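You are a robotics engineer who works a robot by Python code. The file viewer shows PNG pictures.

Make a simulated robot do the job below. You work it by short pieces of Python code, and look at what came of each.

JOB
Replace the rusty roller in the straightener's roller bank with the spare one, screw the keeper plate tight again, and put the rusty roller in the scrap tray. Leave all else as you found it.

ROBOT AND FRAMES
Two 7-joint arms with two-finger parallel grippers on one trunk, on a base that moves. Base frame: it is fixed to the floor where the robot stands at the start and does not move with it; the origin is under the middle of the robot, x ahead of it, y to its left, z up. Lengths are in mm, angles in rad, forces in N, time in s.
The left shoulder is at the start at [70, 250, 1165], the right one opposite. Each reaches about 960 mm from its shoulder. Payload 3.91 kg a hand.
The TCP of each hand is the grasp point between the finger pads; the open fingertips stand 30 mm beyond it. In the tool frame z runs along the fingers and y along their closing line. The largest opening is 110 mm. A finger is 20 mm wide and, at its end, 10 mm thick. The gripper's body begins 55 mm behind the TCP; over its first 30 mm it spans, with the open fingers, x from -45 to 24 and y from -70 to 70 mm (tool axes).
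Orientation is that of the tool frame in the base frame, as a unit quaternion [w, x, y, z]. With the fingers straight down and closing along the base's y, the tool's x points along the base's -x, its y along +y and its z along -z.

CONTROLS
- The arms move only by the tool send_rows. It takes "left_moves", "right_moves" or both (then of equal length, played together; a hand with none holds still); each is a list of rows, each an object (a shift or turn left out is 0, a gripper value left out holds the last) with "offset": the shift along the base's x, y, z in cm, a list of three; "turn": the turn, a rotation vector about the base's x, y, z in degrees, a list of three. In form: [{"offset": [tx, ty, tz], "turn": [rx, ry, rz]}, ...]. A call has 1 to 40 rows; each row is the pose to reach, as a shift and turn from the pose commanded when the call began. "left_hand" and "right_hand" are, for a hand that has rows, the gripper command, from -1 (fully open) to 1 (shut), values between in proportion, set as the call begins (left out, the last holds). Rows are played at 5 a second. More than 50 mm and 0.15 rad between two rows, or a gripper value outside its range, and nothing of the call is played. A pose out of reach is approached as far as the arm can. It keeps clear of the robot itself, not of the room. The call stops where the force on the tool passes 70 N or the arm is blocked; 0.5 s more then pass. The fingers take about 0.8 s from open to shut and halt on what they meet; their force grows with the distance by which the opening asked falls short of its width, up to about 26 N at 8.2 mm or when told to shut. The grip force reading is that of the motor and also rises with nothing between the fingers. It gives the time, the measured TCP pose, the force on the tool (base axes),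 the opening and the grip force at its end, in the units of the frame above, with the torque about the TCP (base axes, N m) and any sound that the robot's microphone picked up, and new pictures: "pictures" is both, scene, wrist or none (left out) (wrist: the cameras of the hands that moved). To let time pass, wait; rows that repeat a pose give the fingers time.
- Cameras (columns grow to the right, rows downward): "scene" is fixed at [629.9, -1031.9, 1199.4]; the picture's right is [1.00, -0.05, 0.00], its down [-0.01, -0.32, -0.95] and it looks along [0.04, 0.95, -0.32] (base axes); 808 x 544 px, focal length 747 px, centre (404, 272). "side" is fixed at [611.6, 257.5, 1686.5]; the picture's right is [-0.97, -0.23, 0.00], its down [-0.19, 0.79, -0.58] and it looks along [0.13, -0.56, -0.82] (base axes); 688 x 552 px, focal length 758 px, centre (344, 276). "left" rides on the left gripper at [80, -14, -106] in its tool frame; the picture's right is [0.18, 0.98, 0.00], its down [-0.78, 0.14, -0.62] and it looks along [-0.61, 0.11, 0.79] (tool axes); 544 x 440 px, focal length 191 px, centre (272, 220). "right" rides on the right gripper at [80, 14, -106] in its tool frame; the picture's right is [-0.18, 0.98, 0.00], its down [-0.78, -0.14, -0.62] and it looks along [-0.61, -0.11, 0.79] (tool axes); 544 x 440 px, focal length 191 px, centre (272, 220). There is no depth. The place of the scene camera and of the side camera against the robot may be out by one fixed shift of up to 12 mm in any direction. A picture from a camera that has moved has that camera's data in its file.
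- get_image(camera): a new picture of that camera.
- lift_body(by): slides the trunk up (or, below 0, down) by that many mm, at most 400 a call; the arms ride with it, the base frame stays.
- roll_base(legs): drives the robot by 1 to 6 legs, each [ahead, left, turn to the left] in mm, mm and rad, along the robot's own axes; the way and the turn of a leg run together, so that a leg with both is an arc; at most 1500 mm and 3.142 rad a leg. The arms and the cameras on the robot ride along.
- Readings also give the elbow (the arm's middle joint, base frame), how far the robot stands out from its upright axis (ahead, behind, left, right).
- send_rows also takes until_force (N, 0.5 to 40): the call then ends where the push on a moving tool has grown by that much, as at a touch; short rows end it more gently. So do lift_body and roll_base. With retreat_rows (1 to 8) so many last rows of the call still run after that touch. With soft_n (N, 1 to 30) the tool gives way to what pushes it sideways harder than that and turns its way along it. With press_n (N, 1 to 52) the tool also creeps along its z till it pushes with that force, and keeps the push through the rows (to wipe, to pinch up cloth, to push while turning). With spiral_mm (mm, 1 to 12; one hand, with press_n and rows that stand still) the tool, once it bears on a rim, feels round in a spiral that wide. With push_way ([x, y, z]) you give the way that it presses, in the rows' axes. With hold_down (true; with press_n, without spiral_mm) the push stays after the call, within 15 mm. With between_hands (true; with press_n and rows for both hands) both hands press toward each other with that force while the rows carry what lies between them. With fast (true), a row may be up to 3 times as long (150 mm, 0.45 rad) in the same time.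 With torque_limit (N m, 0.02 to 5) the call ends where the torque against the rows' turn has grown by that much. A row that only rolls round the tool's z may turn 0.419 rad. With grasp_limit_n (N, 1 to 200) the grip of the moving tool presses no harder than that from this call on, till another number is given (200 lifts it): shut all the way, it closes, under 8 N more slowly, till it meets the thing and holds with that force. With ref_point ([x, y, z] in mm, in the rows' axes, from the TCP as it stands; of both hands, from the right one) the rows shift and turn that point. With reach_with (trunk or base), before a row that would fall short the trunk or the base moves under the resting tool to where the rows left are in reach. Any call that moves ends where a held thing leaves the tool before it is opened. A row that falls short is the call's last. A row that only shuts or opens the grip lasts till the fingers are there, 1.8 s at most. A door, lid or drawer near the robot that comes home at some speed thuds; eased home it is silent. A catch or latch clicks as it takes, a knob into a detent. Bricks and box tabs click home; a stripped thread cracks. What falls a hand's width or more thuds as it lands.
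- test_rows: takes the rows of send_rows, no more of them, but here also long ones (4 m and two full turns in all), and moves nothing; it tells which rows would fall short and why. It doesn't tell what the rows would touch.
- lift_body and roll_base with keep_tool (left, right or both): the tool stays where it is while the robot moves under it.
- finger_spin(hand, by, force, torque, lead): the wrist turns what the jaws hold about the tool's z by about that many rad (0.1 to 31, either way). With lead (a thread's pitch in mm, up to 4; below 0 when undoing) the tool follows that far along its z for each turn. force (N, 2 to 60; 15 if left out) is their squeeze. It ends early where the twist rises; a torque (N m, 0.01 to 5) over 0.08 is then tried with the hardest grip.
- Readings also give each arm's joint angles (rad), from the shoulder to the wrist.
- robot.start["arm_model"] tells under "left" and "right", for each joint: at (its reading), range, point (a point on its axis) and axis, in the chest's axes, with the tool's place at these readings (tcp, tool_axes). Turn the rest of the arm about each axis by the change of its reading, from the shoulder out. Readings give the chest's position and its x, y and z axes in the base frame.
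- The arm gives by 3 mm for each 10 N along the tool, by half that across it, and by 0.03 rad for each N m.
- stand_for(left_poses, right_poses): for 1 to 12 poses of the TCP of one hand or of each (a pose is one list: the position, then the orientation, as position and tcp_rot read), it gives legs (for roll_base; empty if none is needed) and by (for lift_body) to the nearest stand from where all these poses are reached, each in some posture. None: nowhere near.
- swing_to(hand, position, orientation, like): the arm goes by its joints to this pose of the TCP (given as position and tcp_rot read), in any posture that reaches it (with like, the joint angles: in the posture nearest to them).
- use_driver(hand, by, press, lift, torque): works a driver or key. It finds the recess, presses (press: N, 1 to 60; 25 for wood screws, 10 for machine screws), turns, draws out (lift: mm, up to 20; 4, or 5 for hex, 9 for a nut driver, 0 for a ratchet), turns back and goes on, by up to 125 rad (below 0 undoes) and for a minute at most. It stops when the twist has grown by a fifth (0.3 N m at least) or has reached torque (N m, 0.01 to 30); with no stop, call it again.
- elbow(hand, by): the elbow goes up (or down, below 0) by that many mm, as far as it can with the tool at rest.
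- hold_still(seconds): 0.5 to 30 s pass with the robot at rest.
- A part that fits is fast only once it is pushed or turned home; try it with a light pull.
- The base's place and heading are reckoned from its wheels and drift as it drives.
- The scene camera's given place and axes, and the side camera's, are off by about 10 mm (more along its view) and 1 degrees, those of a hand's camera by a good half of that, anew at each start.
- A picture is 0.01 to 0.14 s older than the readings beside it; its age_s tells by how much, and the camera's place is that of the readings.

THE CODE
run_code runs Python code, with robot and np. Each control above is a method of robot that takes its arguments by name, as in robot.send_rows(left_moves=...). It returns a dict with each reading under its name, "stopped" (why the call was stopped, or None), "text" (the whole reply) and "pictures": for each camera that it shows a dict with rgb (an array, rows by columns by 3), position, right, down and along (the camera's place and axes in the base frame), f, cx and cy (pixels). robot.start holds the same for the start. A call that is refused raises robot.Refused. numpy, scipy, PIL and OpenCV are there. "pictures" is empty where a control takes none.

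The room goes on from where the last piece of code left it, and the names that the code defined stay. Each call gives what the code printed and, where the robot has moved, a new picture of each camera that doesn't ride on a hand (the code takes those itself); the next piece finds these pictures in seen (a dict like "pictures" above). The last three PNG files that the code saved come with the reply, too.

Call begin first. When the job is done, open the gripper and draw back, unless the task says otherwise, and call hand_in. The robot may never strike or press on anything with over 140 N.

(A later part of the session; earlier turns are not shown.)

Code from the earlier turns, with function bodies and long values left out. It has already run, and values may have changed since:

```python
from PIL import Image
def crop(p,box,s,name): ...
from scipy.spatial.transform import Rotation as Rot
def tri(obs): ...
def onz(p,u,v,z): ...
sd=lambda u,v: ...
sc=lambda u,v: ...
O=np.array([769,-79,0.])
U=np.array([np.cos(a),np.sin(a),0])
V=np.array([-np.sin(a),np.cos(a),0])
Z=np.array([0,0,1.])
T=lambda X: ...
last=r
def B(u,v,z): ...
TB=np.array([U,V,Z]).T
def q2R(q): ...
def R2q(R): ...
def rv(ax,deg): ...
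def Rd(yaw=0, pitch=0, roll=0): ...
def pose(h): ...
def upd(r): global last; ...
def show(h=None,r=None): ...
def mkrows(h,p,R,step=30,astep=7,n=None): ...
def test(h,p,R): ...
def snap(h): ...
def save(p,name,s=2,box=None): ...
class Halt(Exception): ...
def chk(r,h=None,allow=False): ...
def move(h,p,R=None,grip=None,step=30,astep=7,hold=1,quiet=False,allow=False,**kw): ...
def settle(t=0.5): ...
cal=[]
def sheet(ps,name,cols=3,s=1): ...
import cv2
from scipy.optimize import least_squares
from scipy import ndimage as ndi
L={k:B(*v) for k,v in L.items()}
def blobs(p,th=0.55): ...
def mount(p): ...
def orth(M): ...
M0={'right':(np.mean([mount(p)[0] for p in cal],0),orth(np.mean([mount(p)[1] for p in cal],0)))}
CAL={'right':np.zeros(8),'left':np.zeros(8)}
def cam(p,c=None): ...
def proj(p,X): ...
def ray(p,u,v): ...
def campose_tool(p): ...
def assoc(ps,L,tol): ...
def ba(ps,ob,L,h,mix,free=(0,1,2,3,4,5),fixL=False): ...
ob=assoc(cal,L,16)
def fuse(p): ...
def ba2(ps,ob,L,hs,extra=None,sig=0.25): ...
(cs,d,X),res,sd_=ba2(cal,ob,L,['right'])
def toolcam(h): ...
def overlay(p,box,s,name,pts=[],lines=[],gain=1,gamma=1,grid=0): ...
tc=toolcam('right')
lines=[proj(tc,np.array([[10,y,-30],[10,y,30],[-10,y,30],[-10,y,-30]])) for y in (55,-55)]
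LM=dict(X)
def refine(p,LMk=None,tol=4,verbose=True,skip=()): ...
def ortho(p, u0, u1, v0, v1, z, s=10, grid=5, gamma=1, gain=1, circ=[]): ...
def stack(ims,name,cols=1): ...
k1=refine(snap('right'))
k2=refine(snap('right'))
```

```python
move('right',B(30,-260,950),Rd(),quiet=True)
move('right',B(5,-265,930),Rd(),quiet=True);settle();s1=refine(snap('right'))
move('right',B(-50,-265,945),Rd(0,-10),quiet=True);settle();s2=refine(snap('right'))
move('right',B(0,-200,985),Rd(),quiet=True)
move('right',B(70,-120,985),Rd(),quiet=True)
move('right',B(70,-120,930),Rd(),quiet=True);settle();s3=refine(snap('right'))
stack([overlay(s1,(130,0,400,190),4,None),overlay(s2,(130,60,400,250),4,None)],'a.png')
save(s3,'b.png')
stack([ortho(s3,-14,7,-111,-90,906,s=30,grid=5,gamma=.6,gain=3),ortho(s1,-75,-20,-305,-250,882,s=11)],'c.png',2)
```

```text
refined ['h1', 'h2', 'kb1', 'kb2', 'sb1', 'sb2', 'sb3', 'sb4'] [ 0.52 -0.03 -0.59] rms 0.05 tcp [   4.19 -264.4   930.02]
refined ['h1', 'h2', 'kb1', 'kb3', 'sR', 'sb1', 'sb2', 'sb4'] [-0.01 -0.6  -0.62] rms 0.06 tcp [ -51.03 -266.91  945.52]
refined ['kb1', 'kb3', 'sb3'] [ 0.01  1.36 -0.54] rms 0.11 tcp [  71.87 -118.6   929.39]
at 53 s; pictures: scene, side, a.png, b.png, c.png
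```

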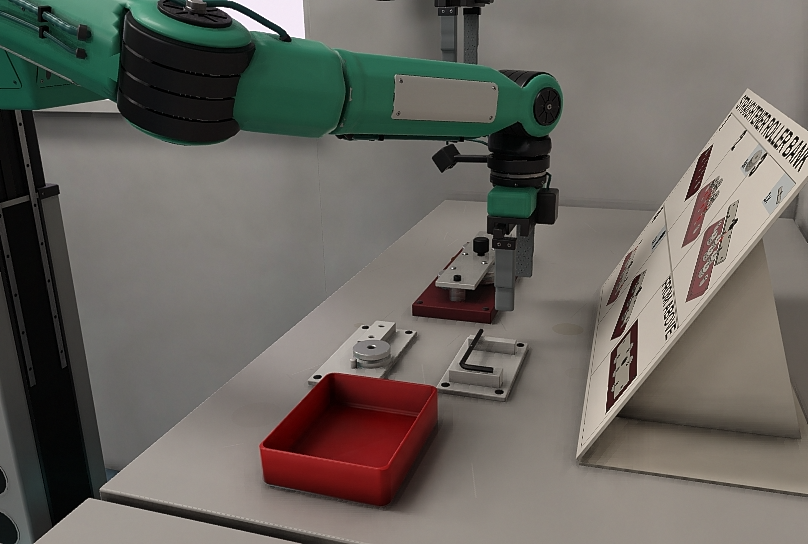

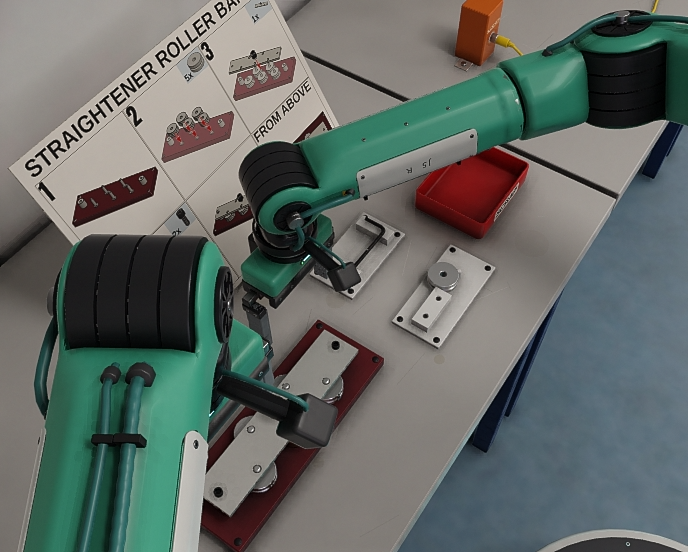

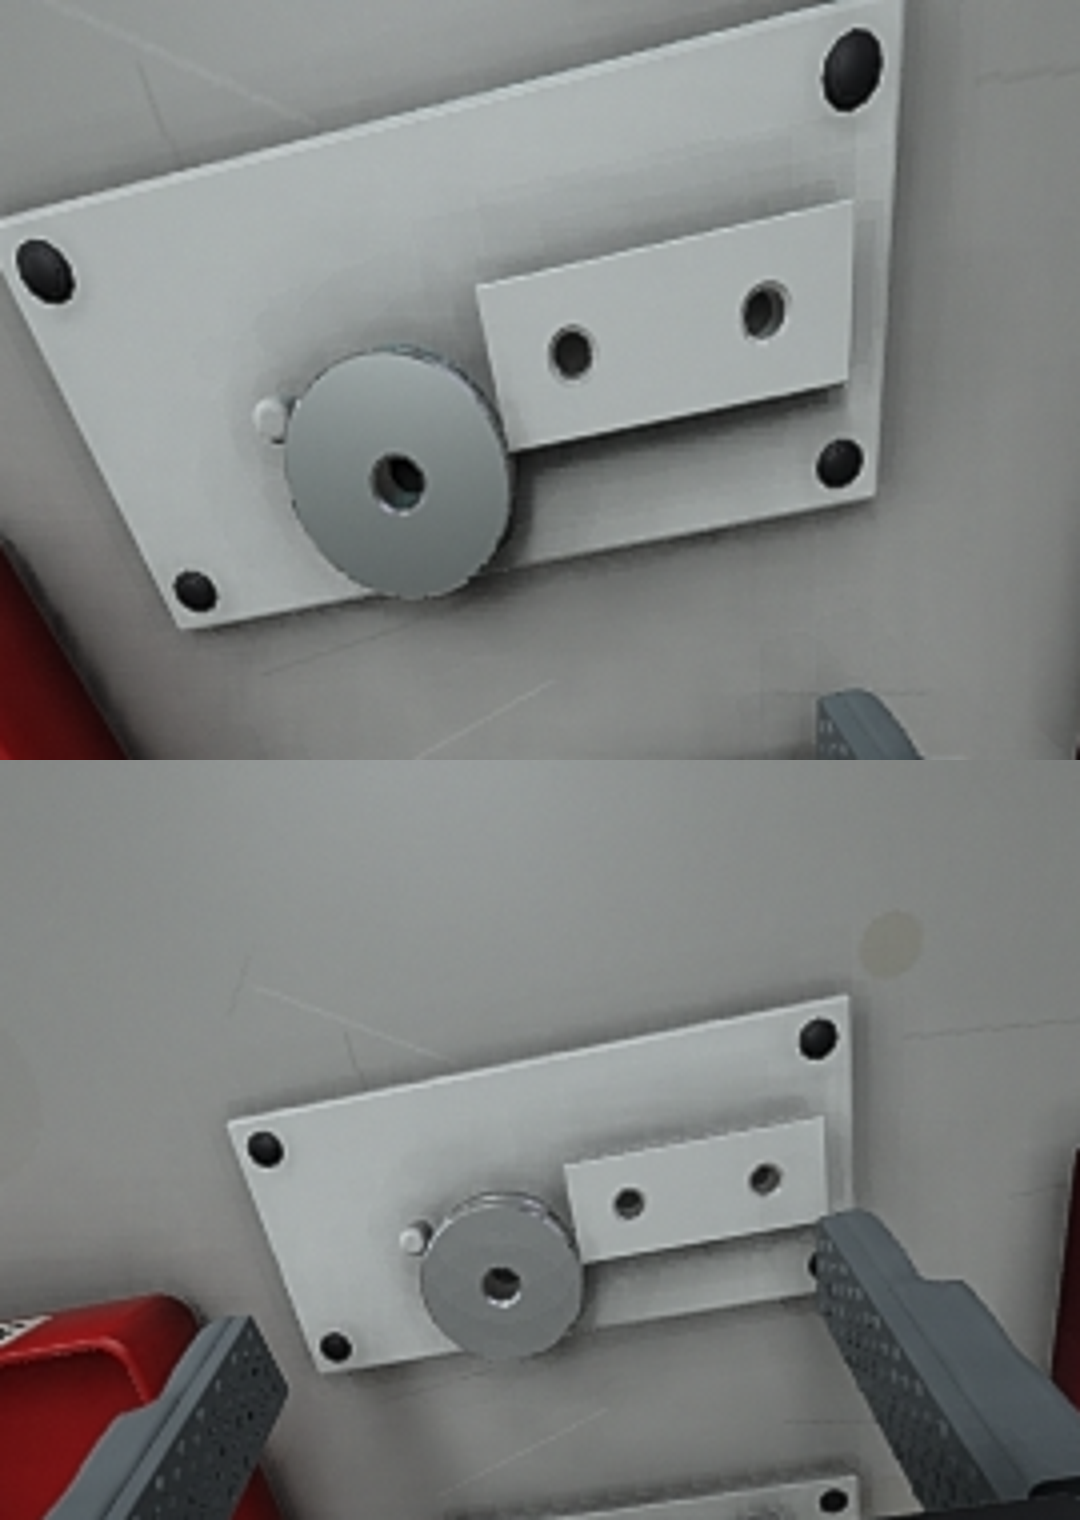

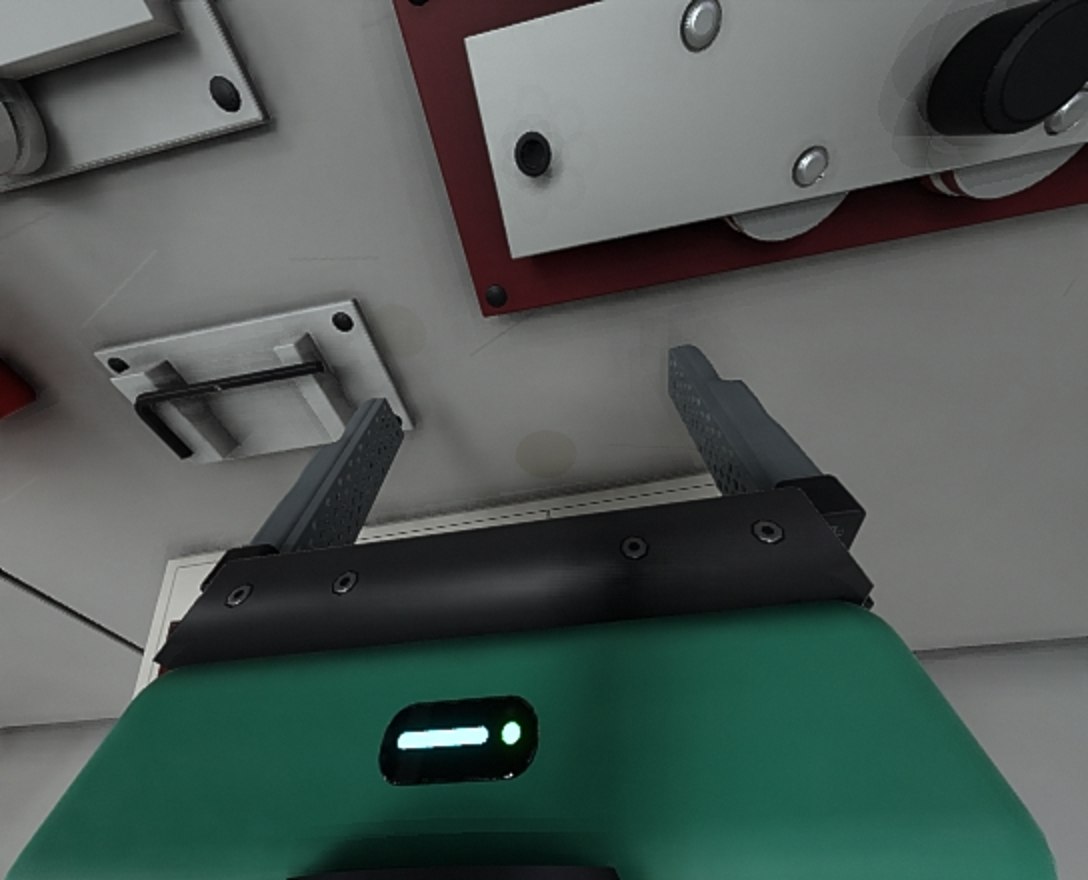

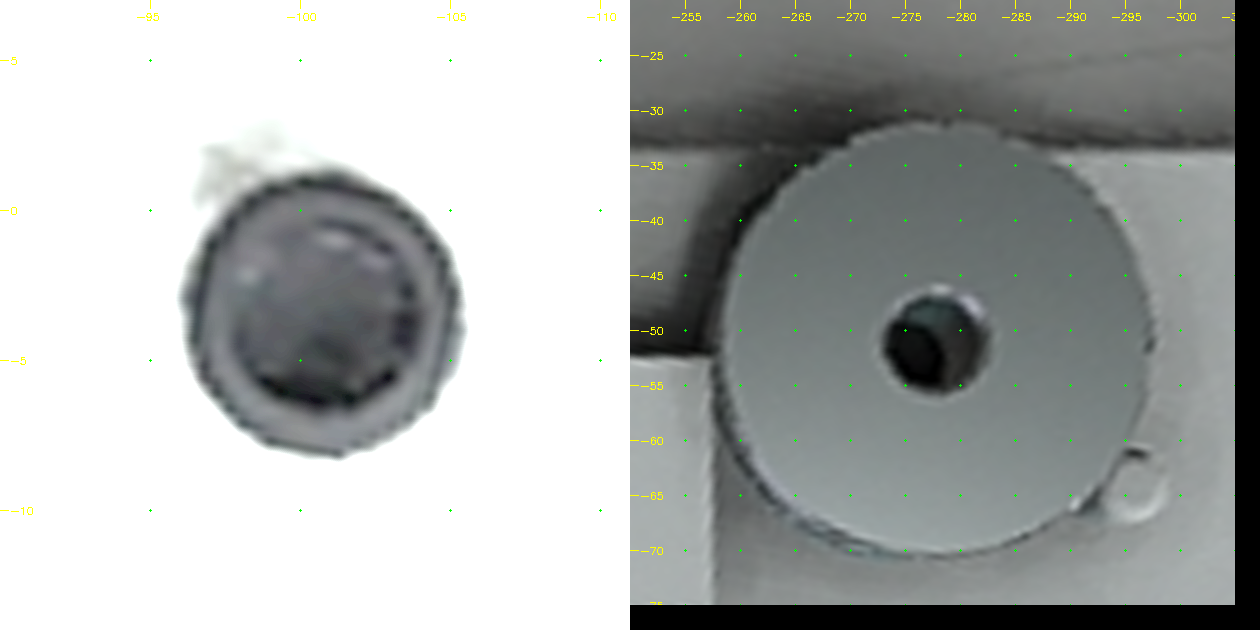

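```python
move('right',B(50,-120,990),Rd(),quiet=True)
move('right',B(-60,-100,990),Rd(0,30),quiet=True)
print(test('right',B(-70,-10,925),Rd(0,55)))
move('right',B(-80,-10,960),Rd(0,30),quiet=True);settle();b1=refine(snap('right'))
move('right',B(-100,-10,910),Rd(0,0),quiet=True);settle();b2=refine(snap('right'))
move('right',B(-110,-100,950),Rd(0,0),quiet=True)
move('right',B(-125,-280,910),Rd(0,0),quiet=True);settle();b3=refine(snap('right'))
move('right',B(-110,-250,980),Rd(0,0),quiet=True)
stack([overlay(b1,(100,20,460,250),3,None,gamma=.8),overlay(b2,(100,100,460,280),3,None,gamma=.8)],'a.png')
overlay(b3,(180,130,360,260),6,'b.png')
save(b2,'c.png')
```

```text
every row is in reach
refined ['sL'] [-0.36  0.6  -0.09] rms 0.03 tcp [-80.99  -9.92 959.45]
refined ['sb2', 'sb3'] [-0.47 -0.27  0.01] rms 0.01 tcp [-100.61   -9.49  909.8 ]
refined ['h1', 'h2', 'sR', 'sb1', 'sb4'] [-0.93 -0.19 -0.02] rms 0.2 tcp [-125.89 -283.53  910.81]
at 66 s; pictures: scene, side, a.png, b.png, c.png
```

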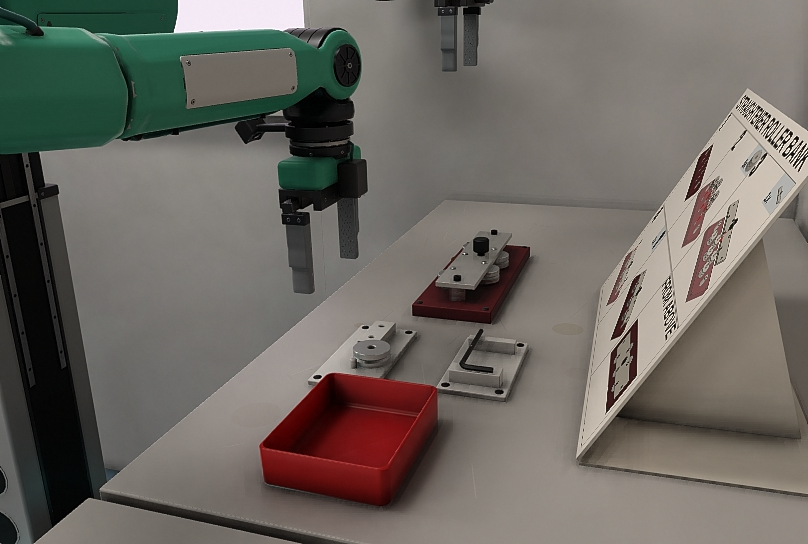

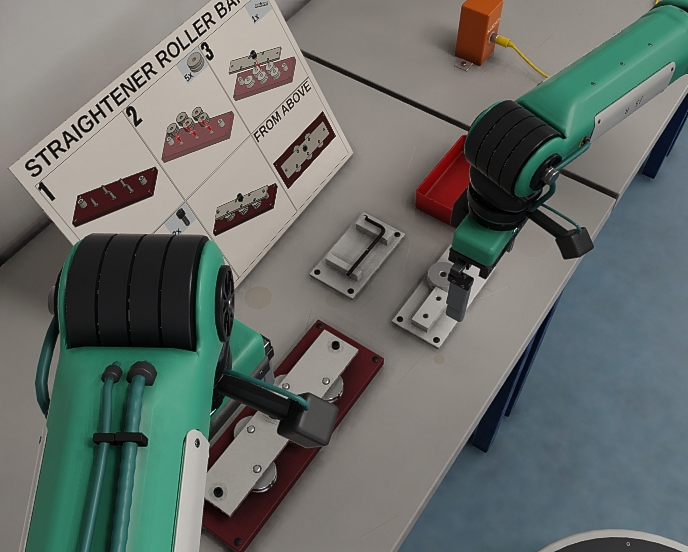

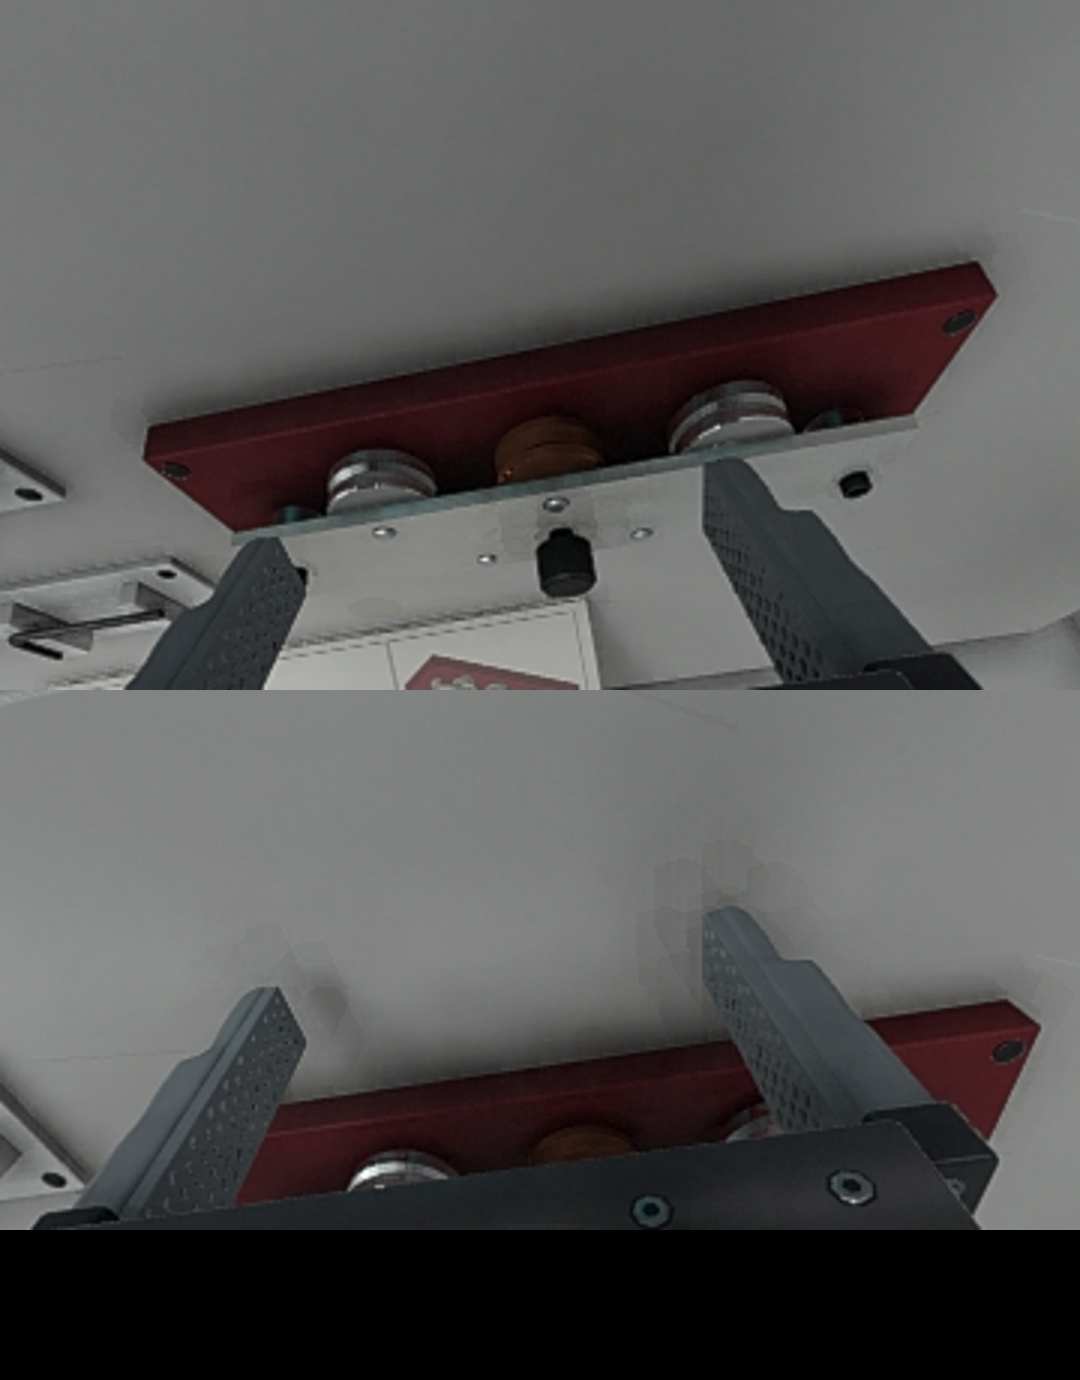

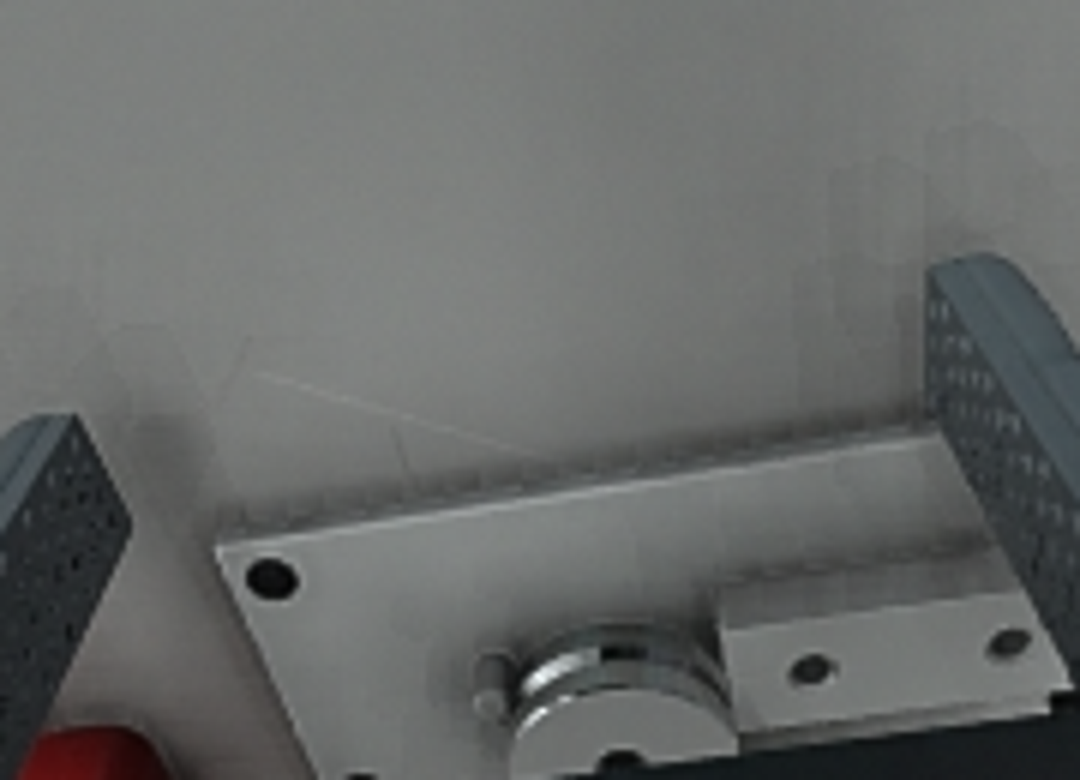

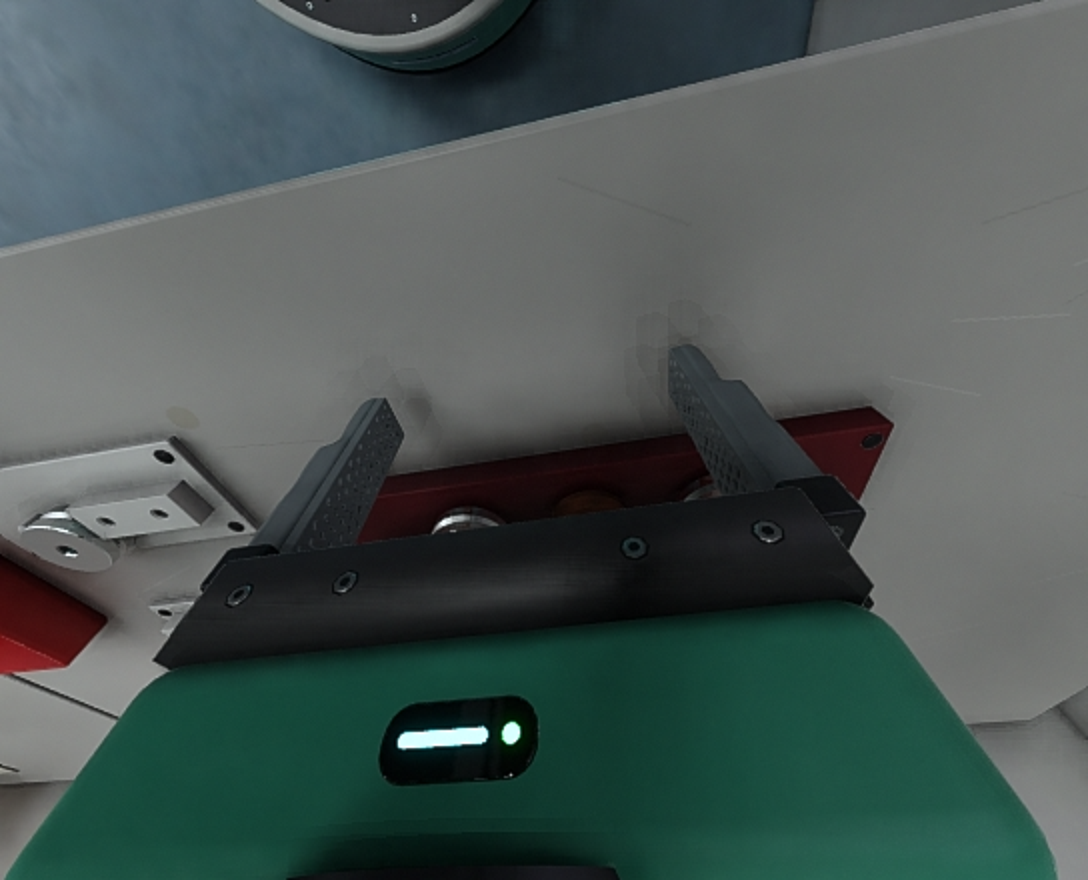

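```python
CMD={h:list(pose(h))+[1] for h in('left','right')}
def blend(h,p,R,k):
    c=CMD[h];c[0]=c[0]+k*(p-c[0]);c[1]=Rot.from_rotvec(k*Rot.from_matrix(R@c[1].T).as_rotvec()).as_matrix()@c[1]
def resync(h): CMD[h]=list(pose(h))+[1]
def sync(p): CMD[p['h']]=[p['tp'].copy(),p['tR'].copy(),6]
def mkrows(h,p,R,step=30,astep=7,n=None):
    p0,R0_=CMD[h][:2]
    d=np.array(p)-p0;w=Rot.from_matrix(R@R0_.T).as_rotvec(degrees=True)
    n=n or int(max(1,np.ceil(np.linalg.norm(d)/step),np.ceil(np.linalg.norm(w)/astep)))
    return [{'offset':list(d*(i+1)/n/10),'turn':list(w*(i+1)/n)} for i in range(n)]
def move(h,p,R=None,grip=None,step=30,astep=7,hold=1,quiet=False,allow=False,learn=True,**kw):
    if R is None:R=CMD[h][1]
    if p is None:p=CMD[h][0]
    rows=mkrows(h,p,R,step,astep);rows+= [rows[-1]]*hold
    a={h+'_moves':rows}
    if grip is not None:a[h+'_hand']=grip
    r=upd(robot.send_rows(**a,**kw))
    if r.get('stopped') or 'press_n' in kw or 'soft_n' in kw: resync(h)
    else:
        CMD[h][0]=np.array(p,float);CMD[h][1]=R.copy()
        err=np.linalg.norm(pose(h)[0]-p)
        if err>6: print('OFF by',err)
        if learn and np.linalg.norm(r[h+'_ft_force'])<3 and err<6:
            CMD[h][2]=min(CMD[h][2]+1,6);blend(h,*pose(h),1/CMD[h][2])
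    chk(r,h,allow)
    if not quiet:show(h)
    return r
def G(w): return 1-2*w/110
def elb(h): return T(np.array(last[h+'_elbow']))
move('right',B(-100,-450,1040),Rd(),quiet=True)
calL=[]
views=[(-20,-50,1050,0,0,0),(0,-160,990,0,0,0),(40,-220,975,-40,0,0),(20,-170,985,35,0,0),(-20,-200,985,0,-15,0),(20,-200,985,0,18,0),(20,-200,985,0,0,-20),(10,-130,985,-70,0,0),(0,0,990,0,0,0)]
for u,v,z,y,pi,ro in views:
    R=Rd(y,pi,ro)
    t=test('left',B(u,v,z),R)
    if 'every row' not in t: print('skip',u,v,z,y,t);continue
    move('left',B(u,v,z),R,quiet=True);settle();print(T(pose('left')[0]),elb('left'))
    calL.append(snap('left'))
M0['left']=(np.array([80.3,-14,-105.6]),orth(np.mean([mount(p)[1] for p in calL],0)))
print(np.mean([mount(p)[0] for p in calL],0))
for p in calL: fuse(p);p['bl']=blobs(p)
obL=assoc(calL,LM,14)
allp=cal+calL+[k1,k2,s1,s2,s3]
ob2=assoc(cal,LM,3)+[(i+len(cal),k,uv) for i,k,uv in obL]+[(i+len(cal)+len(calL),k,uv) for i,k,uv in assoc([k1,k2,s1,s2,s3],LM,3)]
allq=[]
for p in allp:
    q=dict(p);q['tp']=p['tp_raw'];q['tR']=p['tR_raw'];q.pop('fused');allq.append(fuse(q))
(cs,d,X),res,sd_=ba2(allq,ob2,LM,['right','left'],sig=0.15)
for h in cs:print(h,cs[h][:3],cs[h][3:6]*1e3)
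print(sd_[:12],np.sqrt((res**2).mean()),abs(res).max(),len(obL))
for k in X:print(k,T(X[k]))
print(d[:,:3]@TB)
```

```text
[ -19.71  -51.06 1051.4 ] [-175.02  285.44 1240.  ]
[   0.82 -158.96  990.9 ] [-148.6   182.57 1207.7 ]
[  42.16 -221.18  973.6 ] [-143.54  102.14 1215.  ]
[  19.22 -169.79  985.5 ] [-146.51  163.45 1199.4 ]
[ -19.91 -200.66  984.4 ] [-148.9   129.22 1195.6 ]
[  21.28 -199.42  985.  ] [-144.3   156.59 1215.1 ]
[  20.74 -199.41  984.1 ] [-158.79  190.98 1176.9 ]
[   9.58 -131.28  984.  ] [-146.72  204.18 1227.4 ]
[ -0.01   1.71 989.6 ] [-194.17  319.43 1220.3 ]
[  79.92  -14.63 -105.44]
right [-3.56  5.77  2.71] [7.64 4.52 9.4 ]
left [ 3.8  -2.21 -3.07] [ 9.61  3.97 -2.67]
[0.38 0.4  0.69 1.1  1.14 1.22 0.43 0.41 0.71 1.21 1.15 1.27] 0.08798638585412638 1.0309647879223363 72
h1 [ -64.1  -244.37  877.38]
h2 [ -64.02 -212.43  877.23]
kb1 [  39.31 -310.19  866.52]
kb2 [  93.39 -196.38  866.36]
kb3 [  39.35 -196.29  866.42]
sL [ -3.57 114.89 903.57]
sR [  -3.63 -101.26  903.86]
sb1 [ -90.61 -330.01  866.62]
sb2 [ -90.65 -196.23  866.5 ]
sb3 [ -36.69 -196.26  866.45]
sb4 [ -36.74 -330.3   866.35]
[[-0.33 -0.53 -0.53]
 [ 0.21 -0.9  -0.29]
 [-0.08 -0.24 -0.44]
 [ 0.21 -0.26  0.57]
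 [ 0.1   0.3  -0.06]
 [-0.06  0.44  0.11]
 [-0.26 -0.06  0.35]
 [-0.46  0.5   0.63]
 [ 0.47  0.03  0.46]
 [-0.04 -0.37  0.32]
 [ 0.22  0.2  -0.37]
 [ 0.12 -0.31  0.02]
 [ 0.07 -0.16  0.67]
 [ 0.49  0.3  -0.84]
 [ 0.05 -0.24 -0.66]
 [-0.44 -0.27  0.07]
 [-0.75 -0.24  0.08]
 [ 0.11  0.61  0.1 ]
 [ 0.28  0.65  0.83]
 [-0.31  0.1   0.42]
 [-0.3  -0.12 -0.27]
 [ 0.55  0.1  -0.33]
 [ 0.14 -0.48 -0.42]
 [-0.13  1.17 -0.37]]
at 93 s; pictures: scene, side
```

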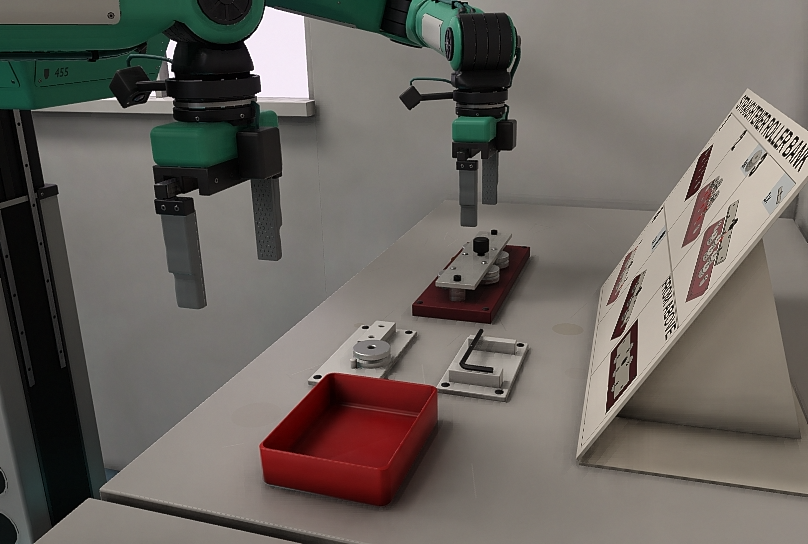

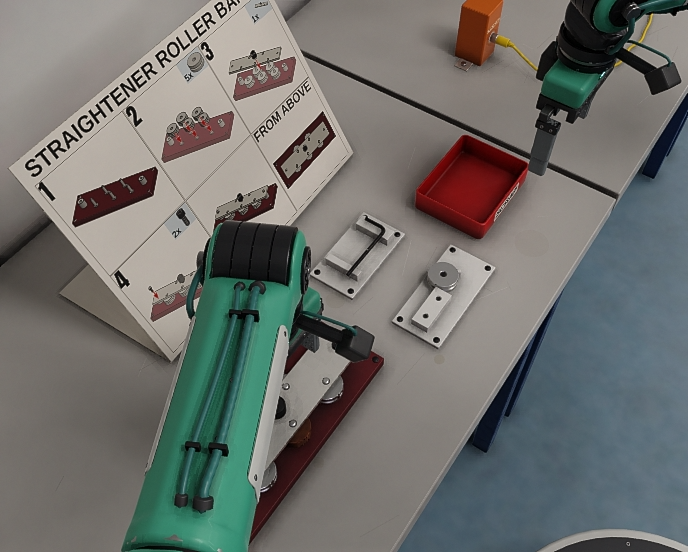

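```python
CAL.update(cs);LM=dict(X)
for p,q,e in zip(allp,allq,d):
    p['tp']=q['tp']+e[:3];p['tR']=Rot.from_rotvec(e[3:]*1e-3).as_matrix()@q['tR']
blobs0=blobs
def redblobs(p):
    a=p['rgb'].astype(float);g=a[...,0]-a[...,1]
    G_=cv2.resize(g,None,fx=4,fy=4,interpolation=cv2.INTER_CUBIC)
    bg=cv2.resize(cv2.morphologyEx(cv2.GaussianBlur(g,(0,0),.7),cv2.MORPH_CLOSE,np.ones((17,17))),None,fx=4,fy=4)
    m=(G_<bg*.5)|(bg<15)
    n,lab,st,ce=cv2.connectedComponentsWithStats(m.astype(np.uint8));out=[]
    for i in range(1,n):
        if 8*16<st[i,4]<400*16: out.append(((ce[i,0]+.5)/4,(ce[i,1]+.5)/4,st[i,4]/16))
    return np.array(out).reshape(-1,3)
for k,X0 in {'r1':B(-45,-125,876),'r2':B(38,-125,876),'r3':B(-45,139,876),'r4':B(38,139,876)}.items():
    o=[]
    for p in allp+[b1,b2]:
        if 'rb' not in p:p['rb']=redblobs(p)
        if len(p['rb'])==0:continue
        c=cam(p);dd=np.linalg.norm(p['rb'][:,:2]-proj(c,X0),axis=1)
        if dd.min()<5:o.append((c,*p['rb'][dd.argmin(),:2]))
    if len(o)>1:
        x,r_=tri(o);print(k,T(x),r_)
stack([ortho(p,-55,45,-135,150,900.5,s=5,grid=10) for p in (cal[1],calL[-1],cal[0])],'a.png')
lines=[proj(toolcam('left'),np.array([[10,y,-30],[10,y,30],[-10,y,30],[-10,y,-30]])) for y in (55,-55)]
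overlay(calL[-1],(150,150,400,260),5,'b.png',lines=lines,gain=1.5)
```

```text
r1 [ -45.68 -125.23  876.35] [0.02 0.1  0.06 0.07 0.1  0.13 0.13 0.1  0.06 0.07 0.08 0.14 0.09 0.04 0.09 0.02 0.01 0.07 0.04 0.01 0.08]
r2 [  38.23 -125.22  876.42] [0.06 0.06 0.13 0.24 0.11 0.06 0.13 0.17 0.1  0.21 0.13 0.13 0.08 0.13 0.17 0.17 0.14 0.15 0.11 0.06 0.06 0.07]
r3 [-45.44 138.84 875.9 ] [0.15 0.19 0.14 0.09 0.13]
at 93 s; pictures: a.png, b.png
```

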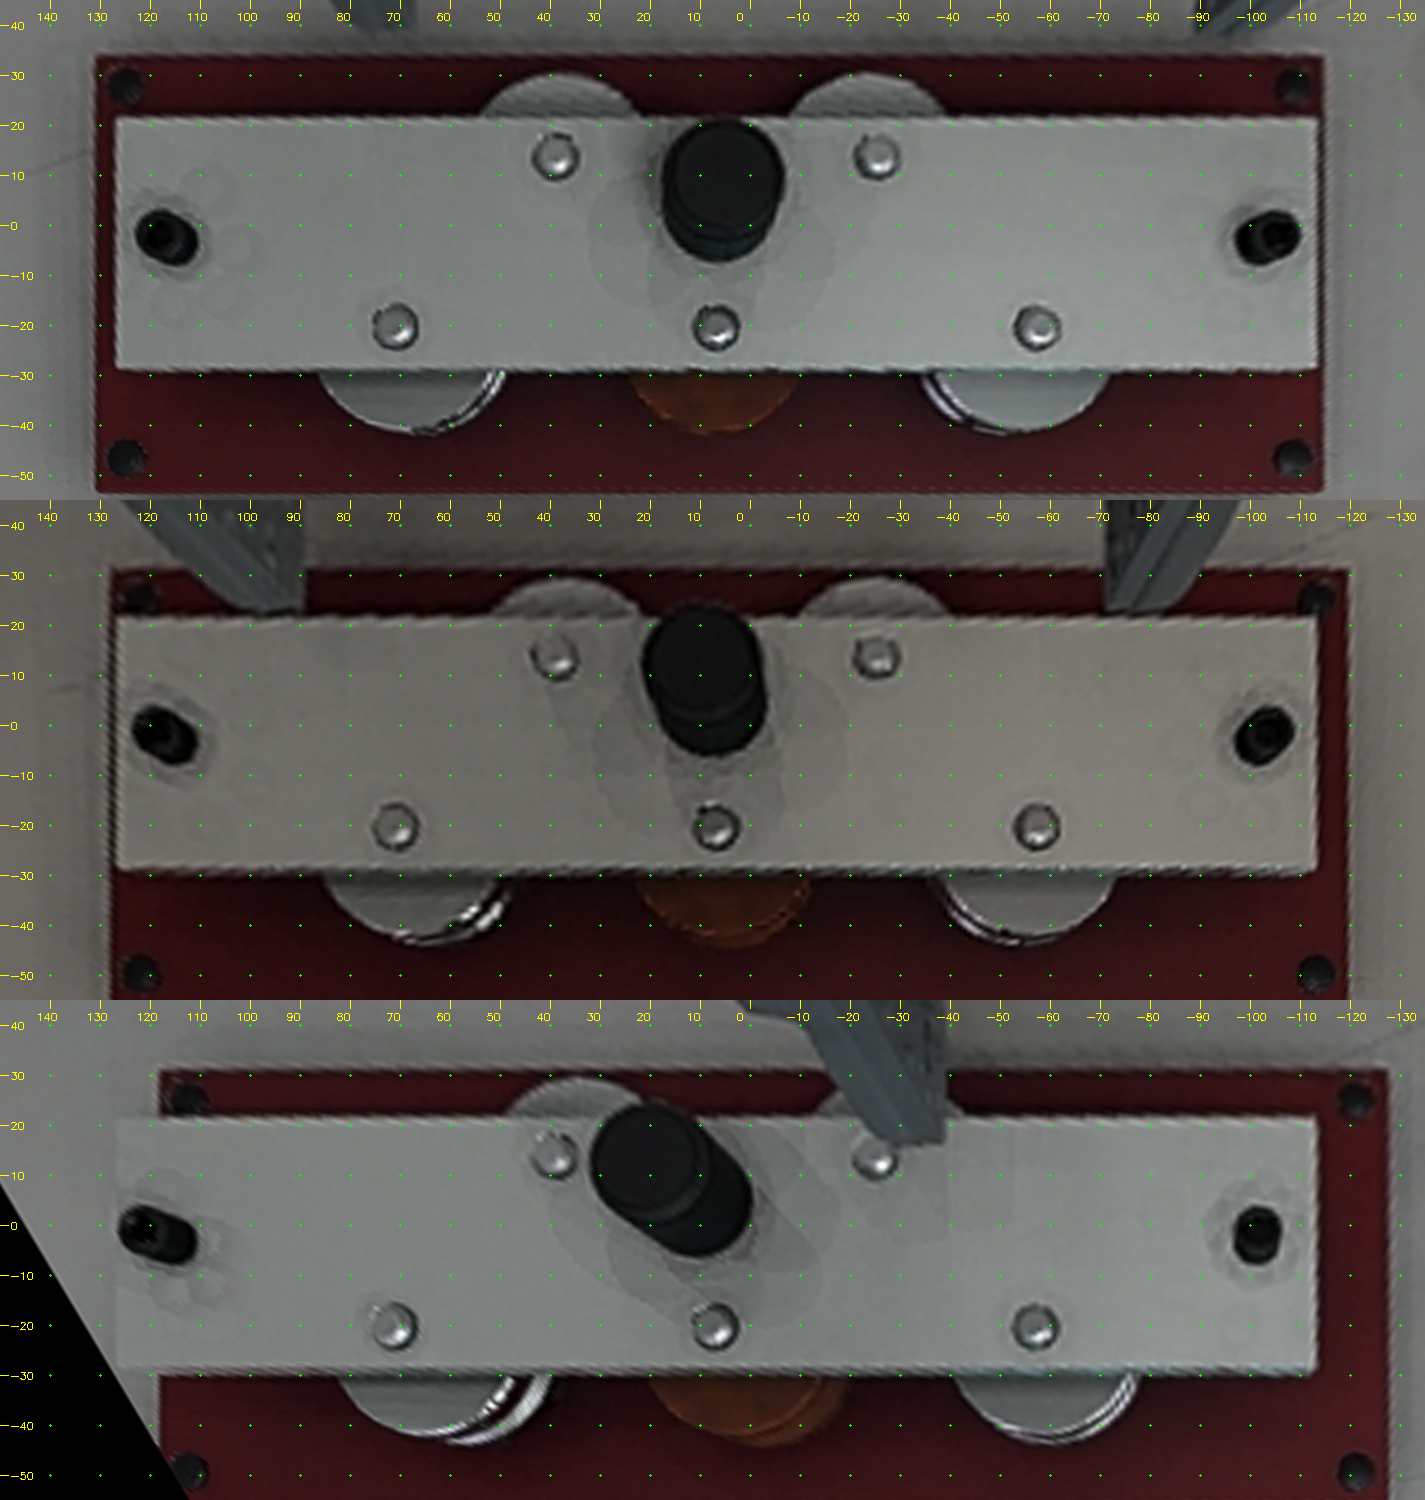

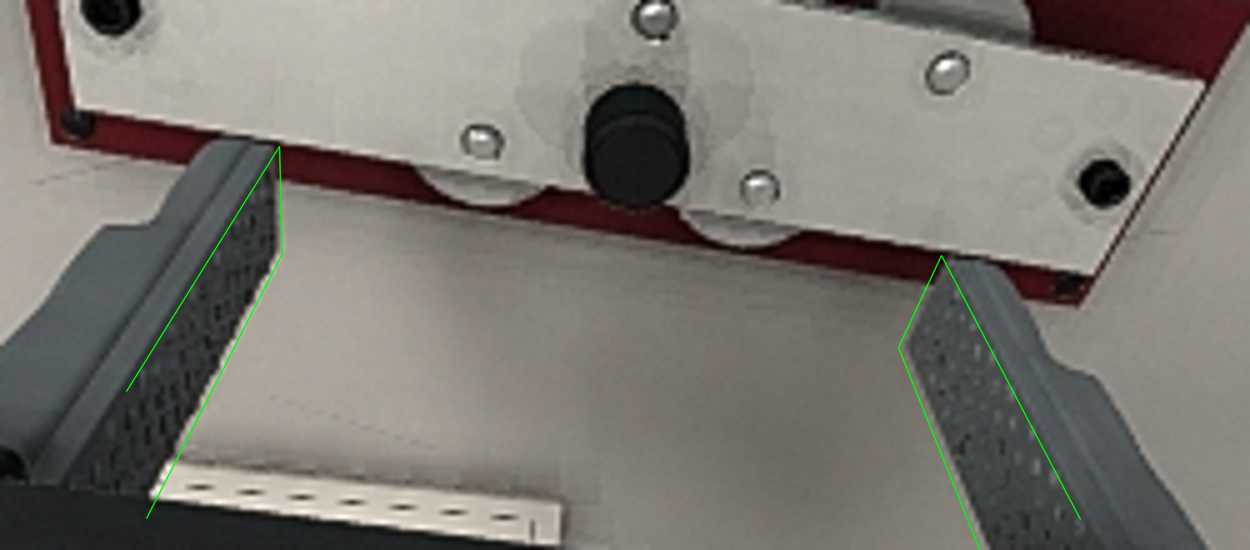

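```python
LMR={'r1':B(-45.68,-125.23,876.35),'r2':B(38.23,-125.22,876.4),'r3':B(-45.55,138.7,876.3),'r4':B(38.35,138.7,876.35)}
def refine(p,tol=4,verbose=True,skip=('h1','h2','sR','sL')):
    fuse(p);p['bl']=blobs(p);p['rb']=redblobs(p)
    Lm={k:v for k,v in LM.items() if k not in skip}
    ob=assoc([p],Lm,tol);q=dict(p);q['bl']=p['rb'];ob+=assoc([q],{k:v for k,v in LMR.items() if k not in skip},tol);Lm.update(LMR)
    def solve(ob):
        def f(e):
            q=dict(p);q['tp']=p['tp']+e[:3];q['tR']=Rot.from_rotvec(e[3:]*1e-3).as_matrix()@p['tR'];c=cam(q)
            return np.concatenate([(proj(c,Lm[k])-uv)/0.15 for _,k,uv in ob]+[e/[.55,.55,.55,1.2,1.2,1.2]])
        return least_squares(f,np.zeros(6),loss='cauchy',f_scale=2)
    while ob:
        s=solve(ob);rr=np.linalg.norm(s.fun[:2*len(ob)].reshape(-1,2),axis=1)*.15
        if rr.max()<0.6:break
        ob.pop(rr.argmax())
    if not ob: 
        print('no landmarks');p['nl']=0;return p
    e=s.x;p['nl']=len(ob)
    p['tp']=p['tp']+e[:3];p['tR']=Rot.from_rotvec(e[3:]*1e-3).as_matrix()@p['tR']
    if verbose:print('refined',[k for _,k,_ in ob],TB.T@e[:3],'max',np.round(rr.max(),2),'tcp',T(p['tp']))
    return p
def samp(p,Xw):
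    q=proj(cam(p),Xw).astype(np.float32)-.5
    g=p['rgb'].astype(np.float32).mean(2)
    return ndi.map_coordinates(g,[q[...,1],q[...,0]],order=3)
def darkcenter(p,X0,d,along,half=6,n=7):
    t=np.linspace(-half,half,121);pr=np.mean([samp(p,X0+along*a+t[:,None]*d) for a in np.linspace(-1,1,n)],0)
    lo=pr.min();hi=min(pr[:15].mean(),pr[-15:].mean());i=np.where(pr<(lo+hi)/2)[0]
    return X0+d*(t[i[0]]+t[i[-1]])/2,t[i[-1]]-t[i[0]]
def fitline(ps,X0,dirn,d,L_=4):
    # dark bar along dirn near X0; returns point
    A=[];b=[];e2=np.cross(dirn,d)
    for p in ps:
        c=cam(p);x,w=darkcenter(p,X0,d,dirn*L_);n=np.cross(x-c['position'],dirn);n/=np.linalg.norm(n)
        A.append([n@d,n@e2]);b.append(n@(x-X0))
    s=np.linalg.lstsq(np.array(A),np.array(b),rcond=None)[0]
    return X0+d*s[0]+e2*s[1],np.array(A)@s-b
vs=[k1,k2,s1,s2,cal[5],cal[6],cal[9],calL[2]]
for v in (-232,-270):
    x,r_=fitline(vs,B(51.5,v,883),V,U);print(T(x),r_)
x,r_=fitline([k1,k2,cal[5],cal[9],s3],B(68,-297.7,883),U,V);print(T(x),r_)
stack([ortho(p,40,100,-315,-190,883,s=9) for p in (k1,k2)],'a.png')
def long_test(h,seq):
    rows=[];p0,R0_=CMD[h][:2];pp,RR=p0,R0_
    for p,R,n in seq:
        w=Rot.from_matrix(R@RR.T).as_rotvec()
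        for i in range(n):
            Ri=Rot.from_rotvec(w*(i+1)/n).as_matrix()@RR
            rows.append({'offset':list((pp+(p-pp)*(i+1)/n-p0)/10),'turn':list(Rot.from_matrix(Ri@R0_.T).as_rotvec(degrees=True))})
        pp,RR=p,R
    return robot.test_rows(**{h+'_moves':rows})['text']
move('left',B(-40,110,1080),Rd(),quiet=True);print(elb('left'))
RH=np.array([U,-Z,V]).T
print(long_test('right',[(B(51,-240,960),Rd(-90),6),(B(51,-240,908),Rd(-90),2),(B(0,-200,1040),Rd(-90),3),(B(-20,-100,1050),RH,12)]))
```

```text
[  49.4  -232.    887.07] [-0.17 -0.27  1.25 -2.14  1.1   0.43 -0.34  0.1 ]
[  52.61 -270.    879.14] [ 0.06  0.16 -1.3   2.33 -1.12 -0.37  0.27 -0.01]
[  68.   -297.75  882.51] [ 0.04  0.01 -0.04 -0.    0.  ]
[-260.85  410.81 1269.9 ]
right hand would fall short: row 23 (row 23: joint 5 at its end (1 is at the shoulder); short by 2.0 mm and 1.763 rad; another posture of the arm reaches the last pose; with reach_with the robot looks for a place from which the rows are in reach)
at 95 s; pictures: scene, side, a.png
```

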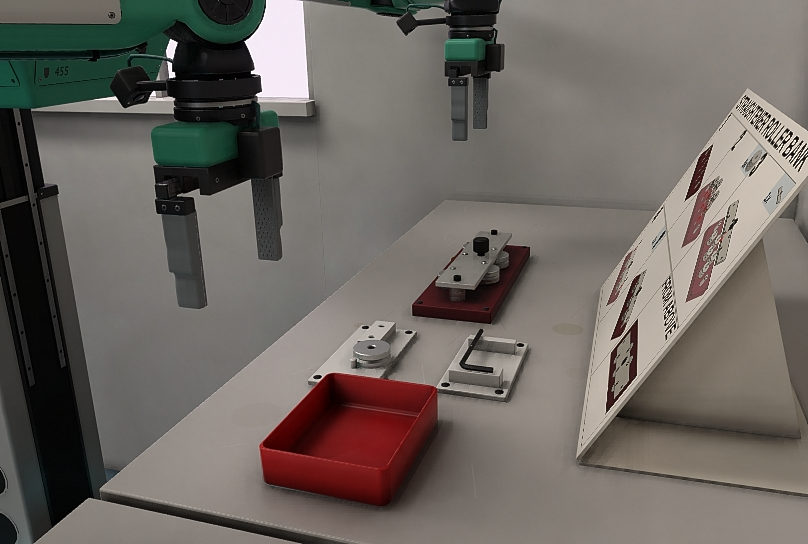

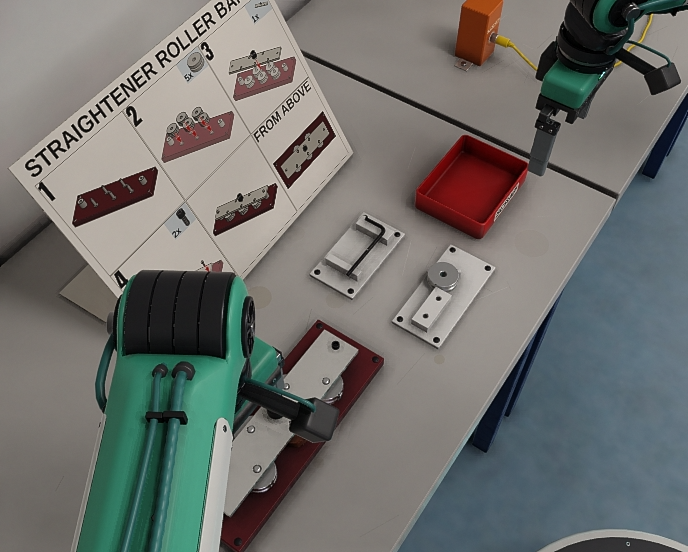

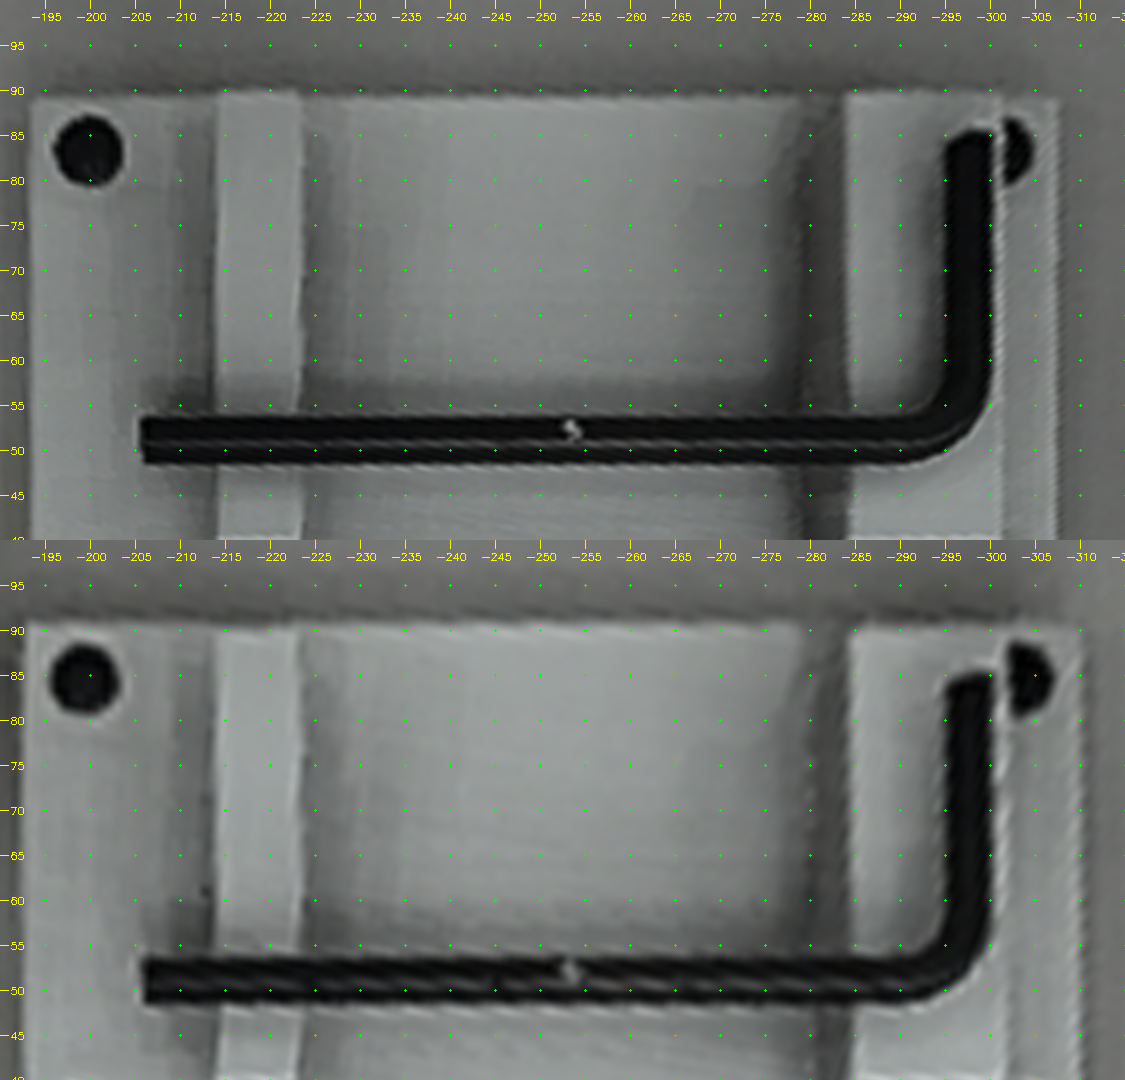

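```python
RH=rv(U,45)@Rd(-180);LH=rv(U,-45)@Rd(0)
print(long_test('right',[(B(51,-240,960),Rd(-90),6),(B(51,-240,908),Rd(-90),2),(B(0,-200,1040),Rd(-90),3),(B(0,-200,1040),Rd(-180),6),(B(0,-150,1040),RH,6)]))
print(long_test('left',[(B(-50,-60,1100),LH,6),(B(-50,-120,1040),LH,6)]))
move('right',B(0,-300,1000),Rd(-45),quiet=True)
move('right',B(51.2,-245,935),Rd(-90),grip=G(30));settle()
p=refine(snap('right'));sync(p);save(p,'a.png')
```

```text
every row is in reach
every row is in reach
right T [  50.33 -243.86  935.3 ] z [-0.  0. -1.] x [0. 1. 0.] F [-0.87 -1.08 -0.2 ] M [-0.02 -0.02 -0.03] w 29.6 g 0.1 q [ 1.08  0.41 -1.29  1.37 -2.02  1.53 -0.67]
["right joints allow a turn about the tool's z of: [4.014, -2.269]", 'stops so far: 1']
refined ['kb2', 'kb3', 'sb1', 'sb2', 'sb3', 'r1'] [ 0.39  0.77 -0.31] max 0.08 tcp [  50.76 -243.13  934.79]
at 99 s; pictures: scene, side, a.png
```

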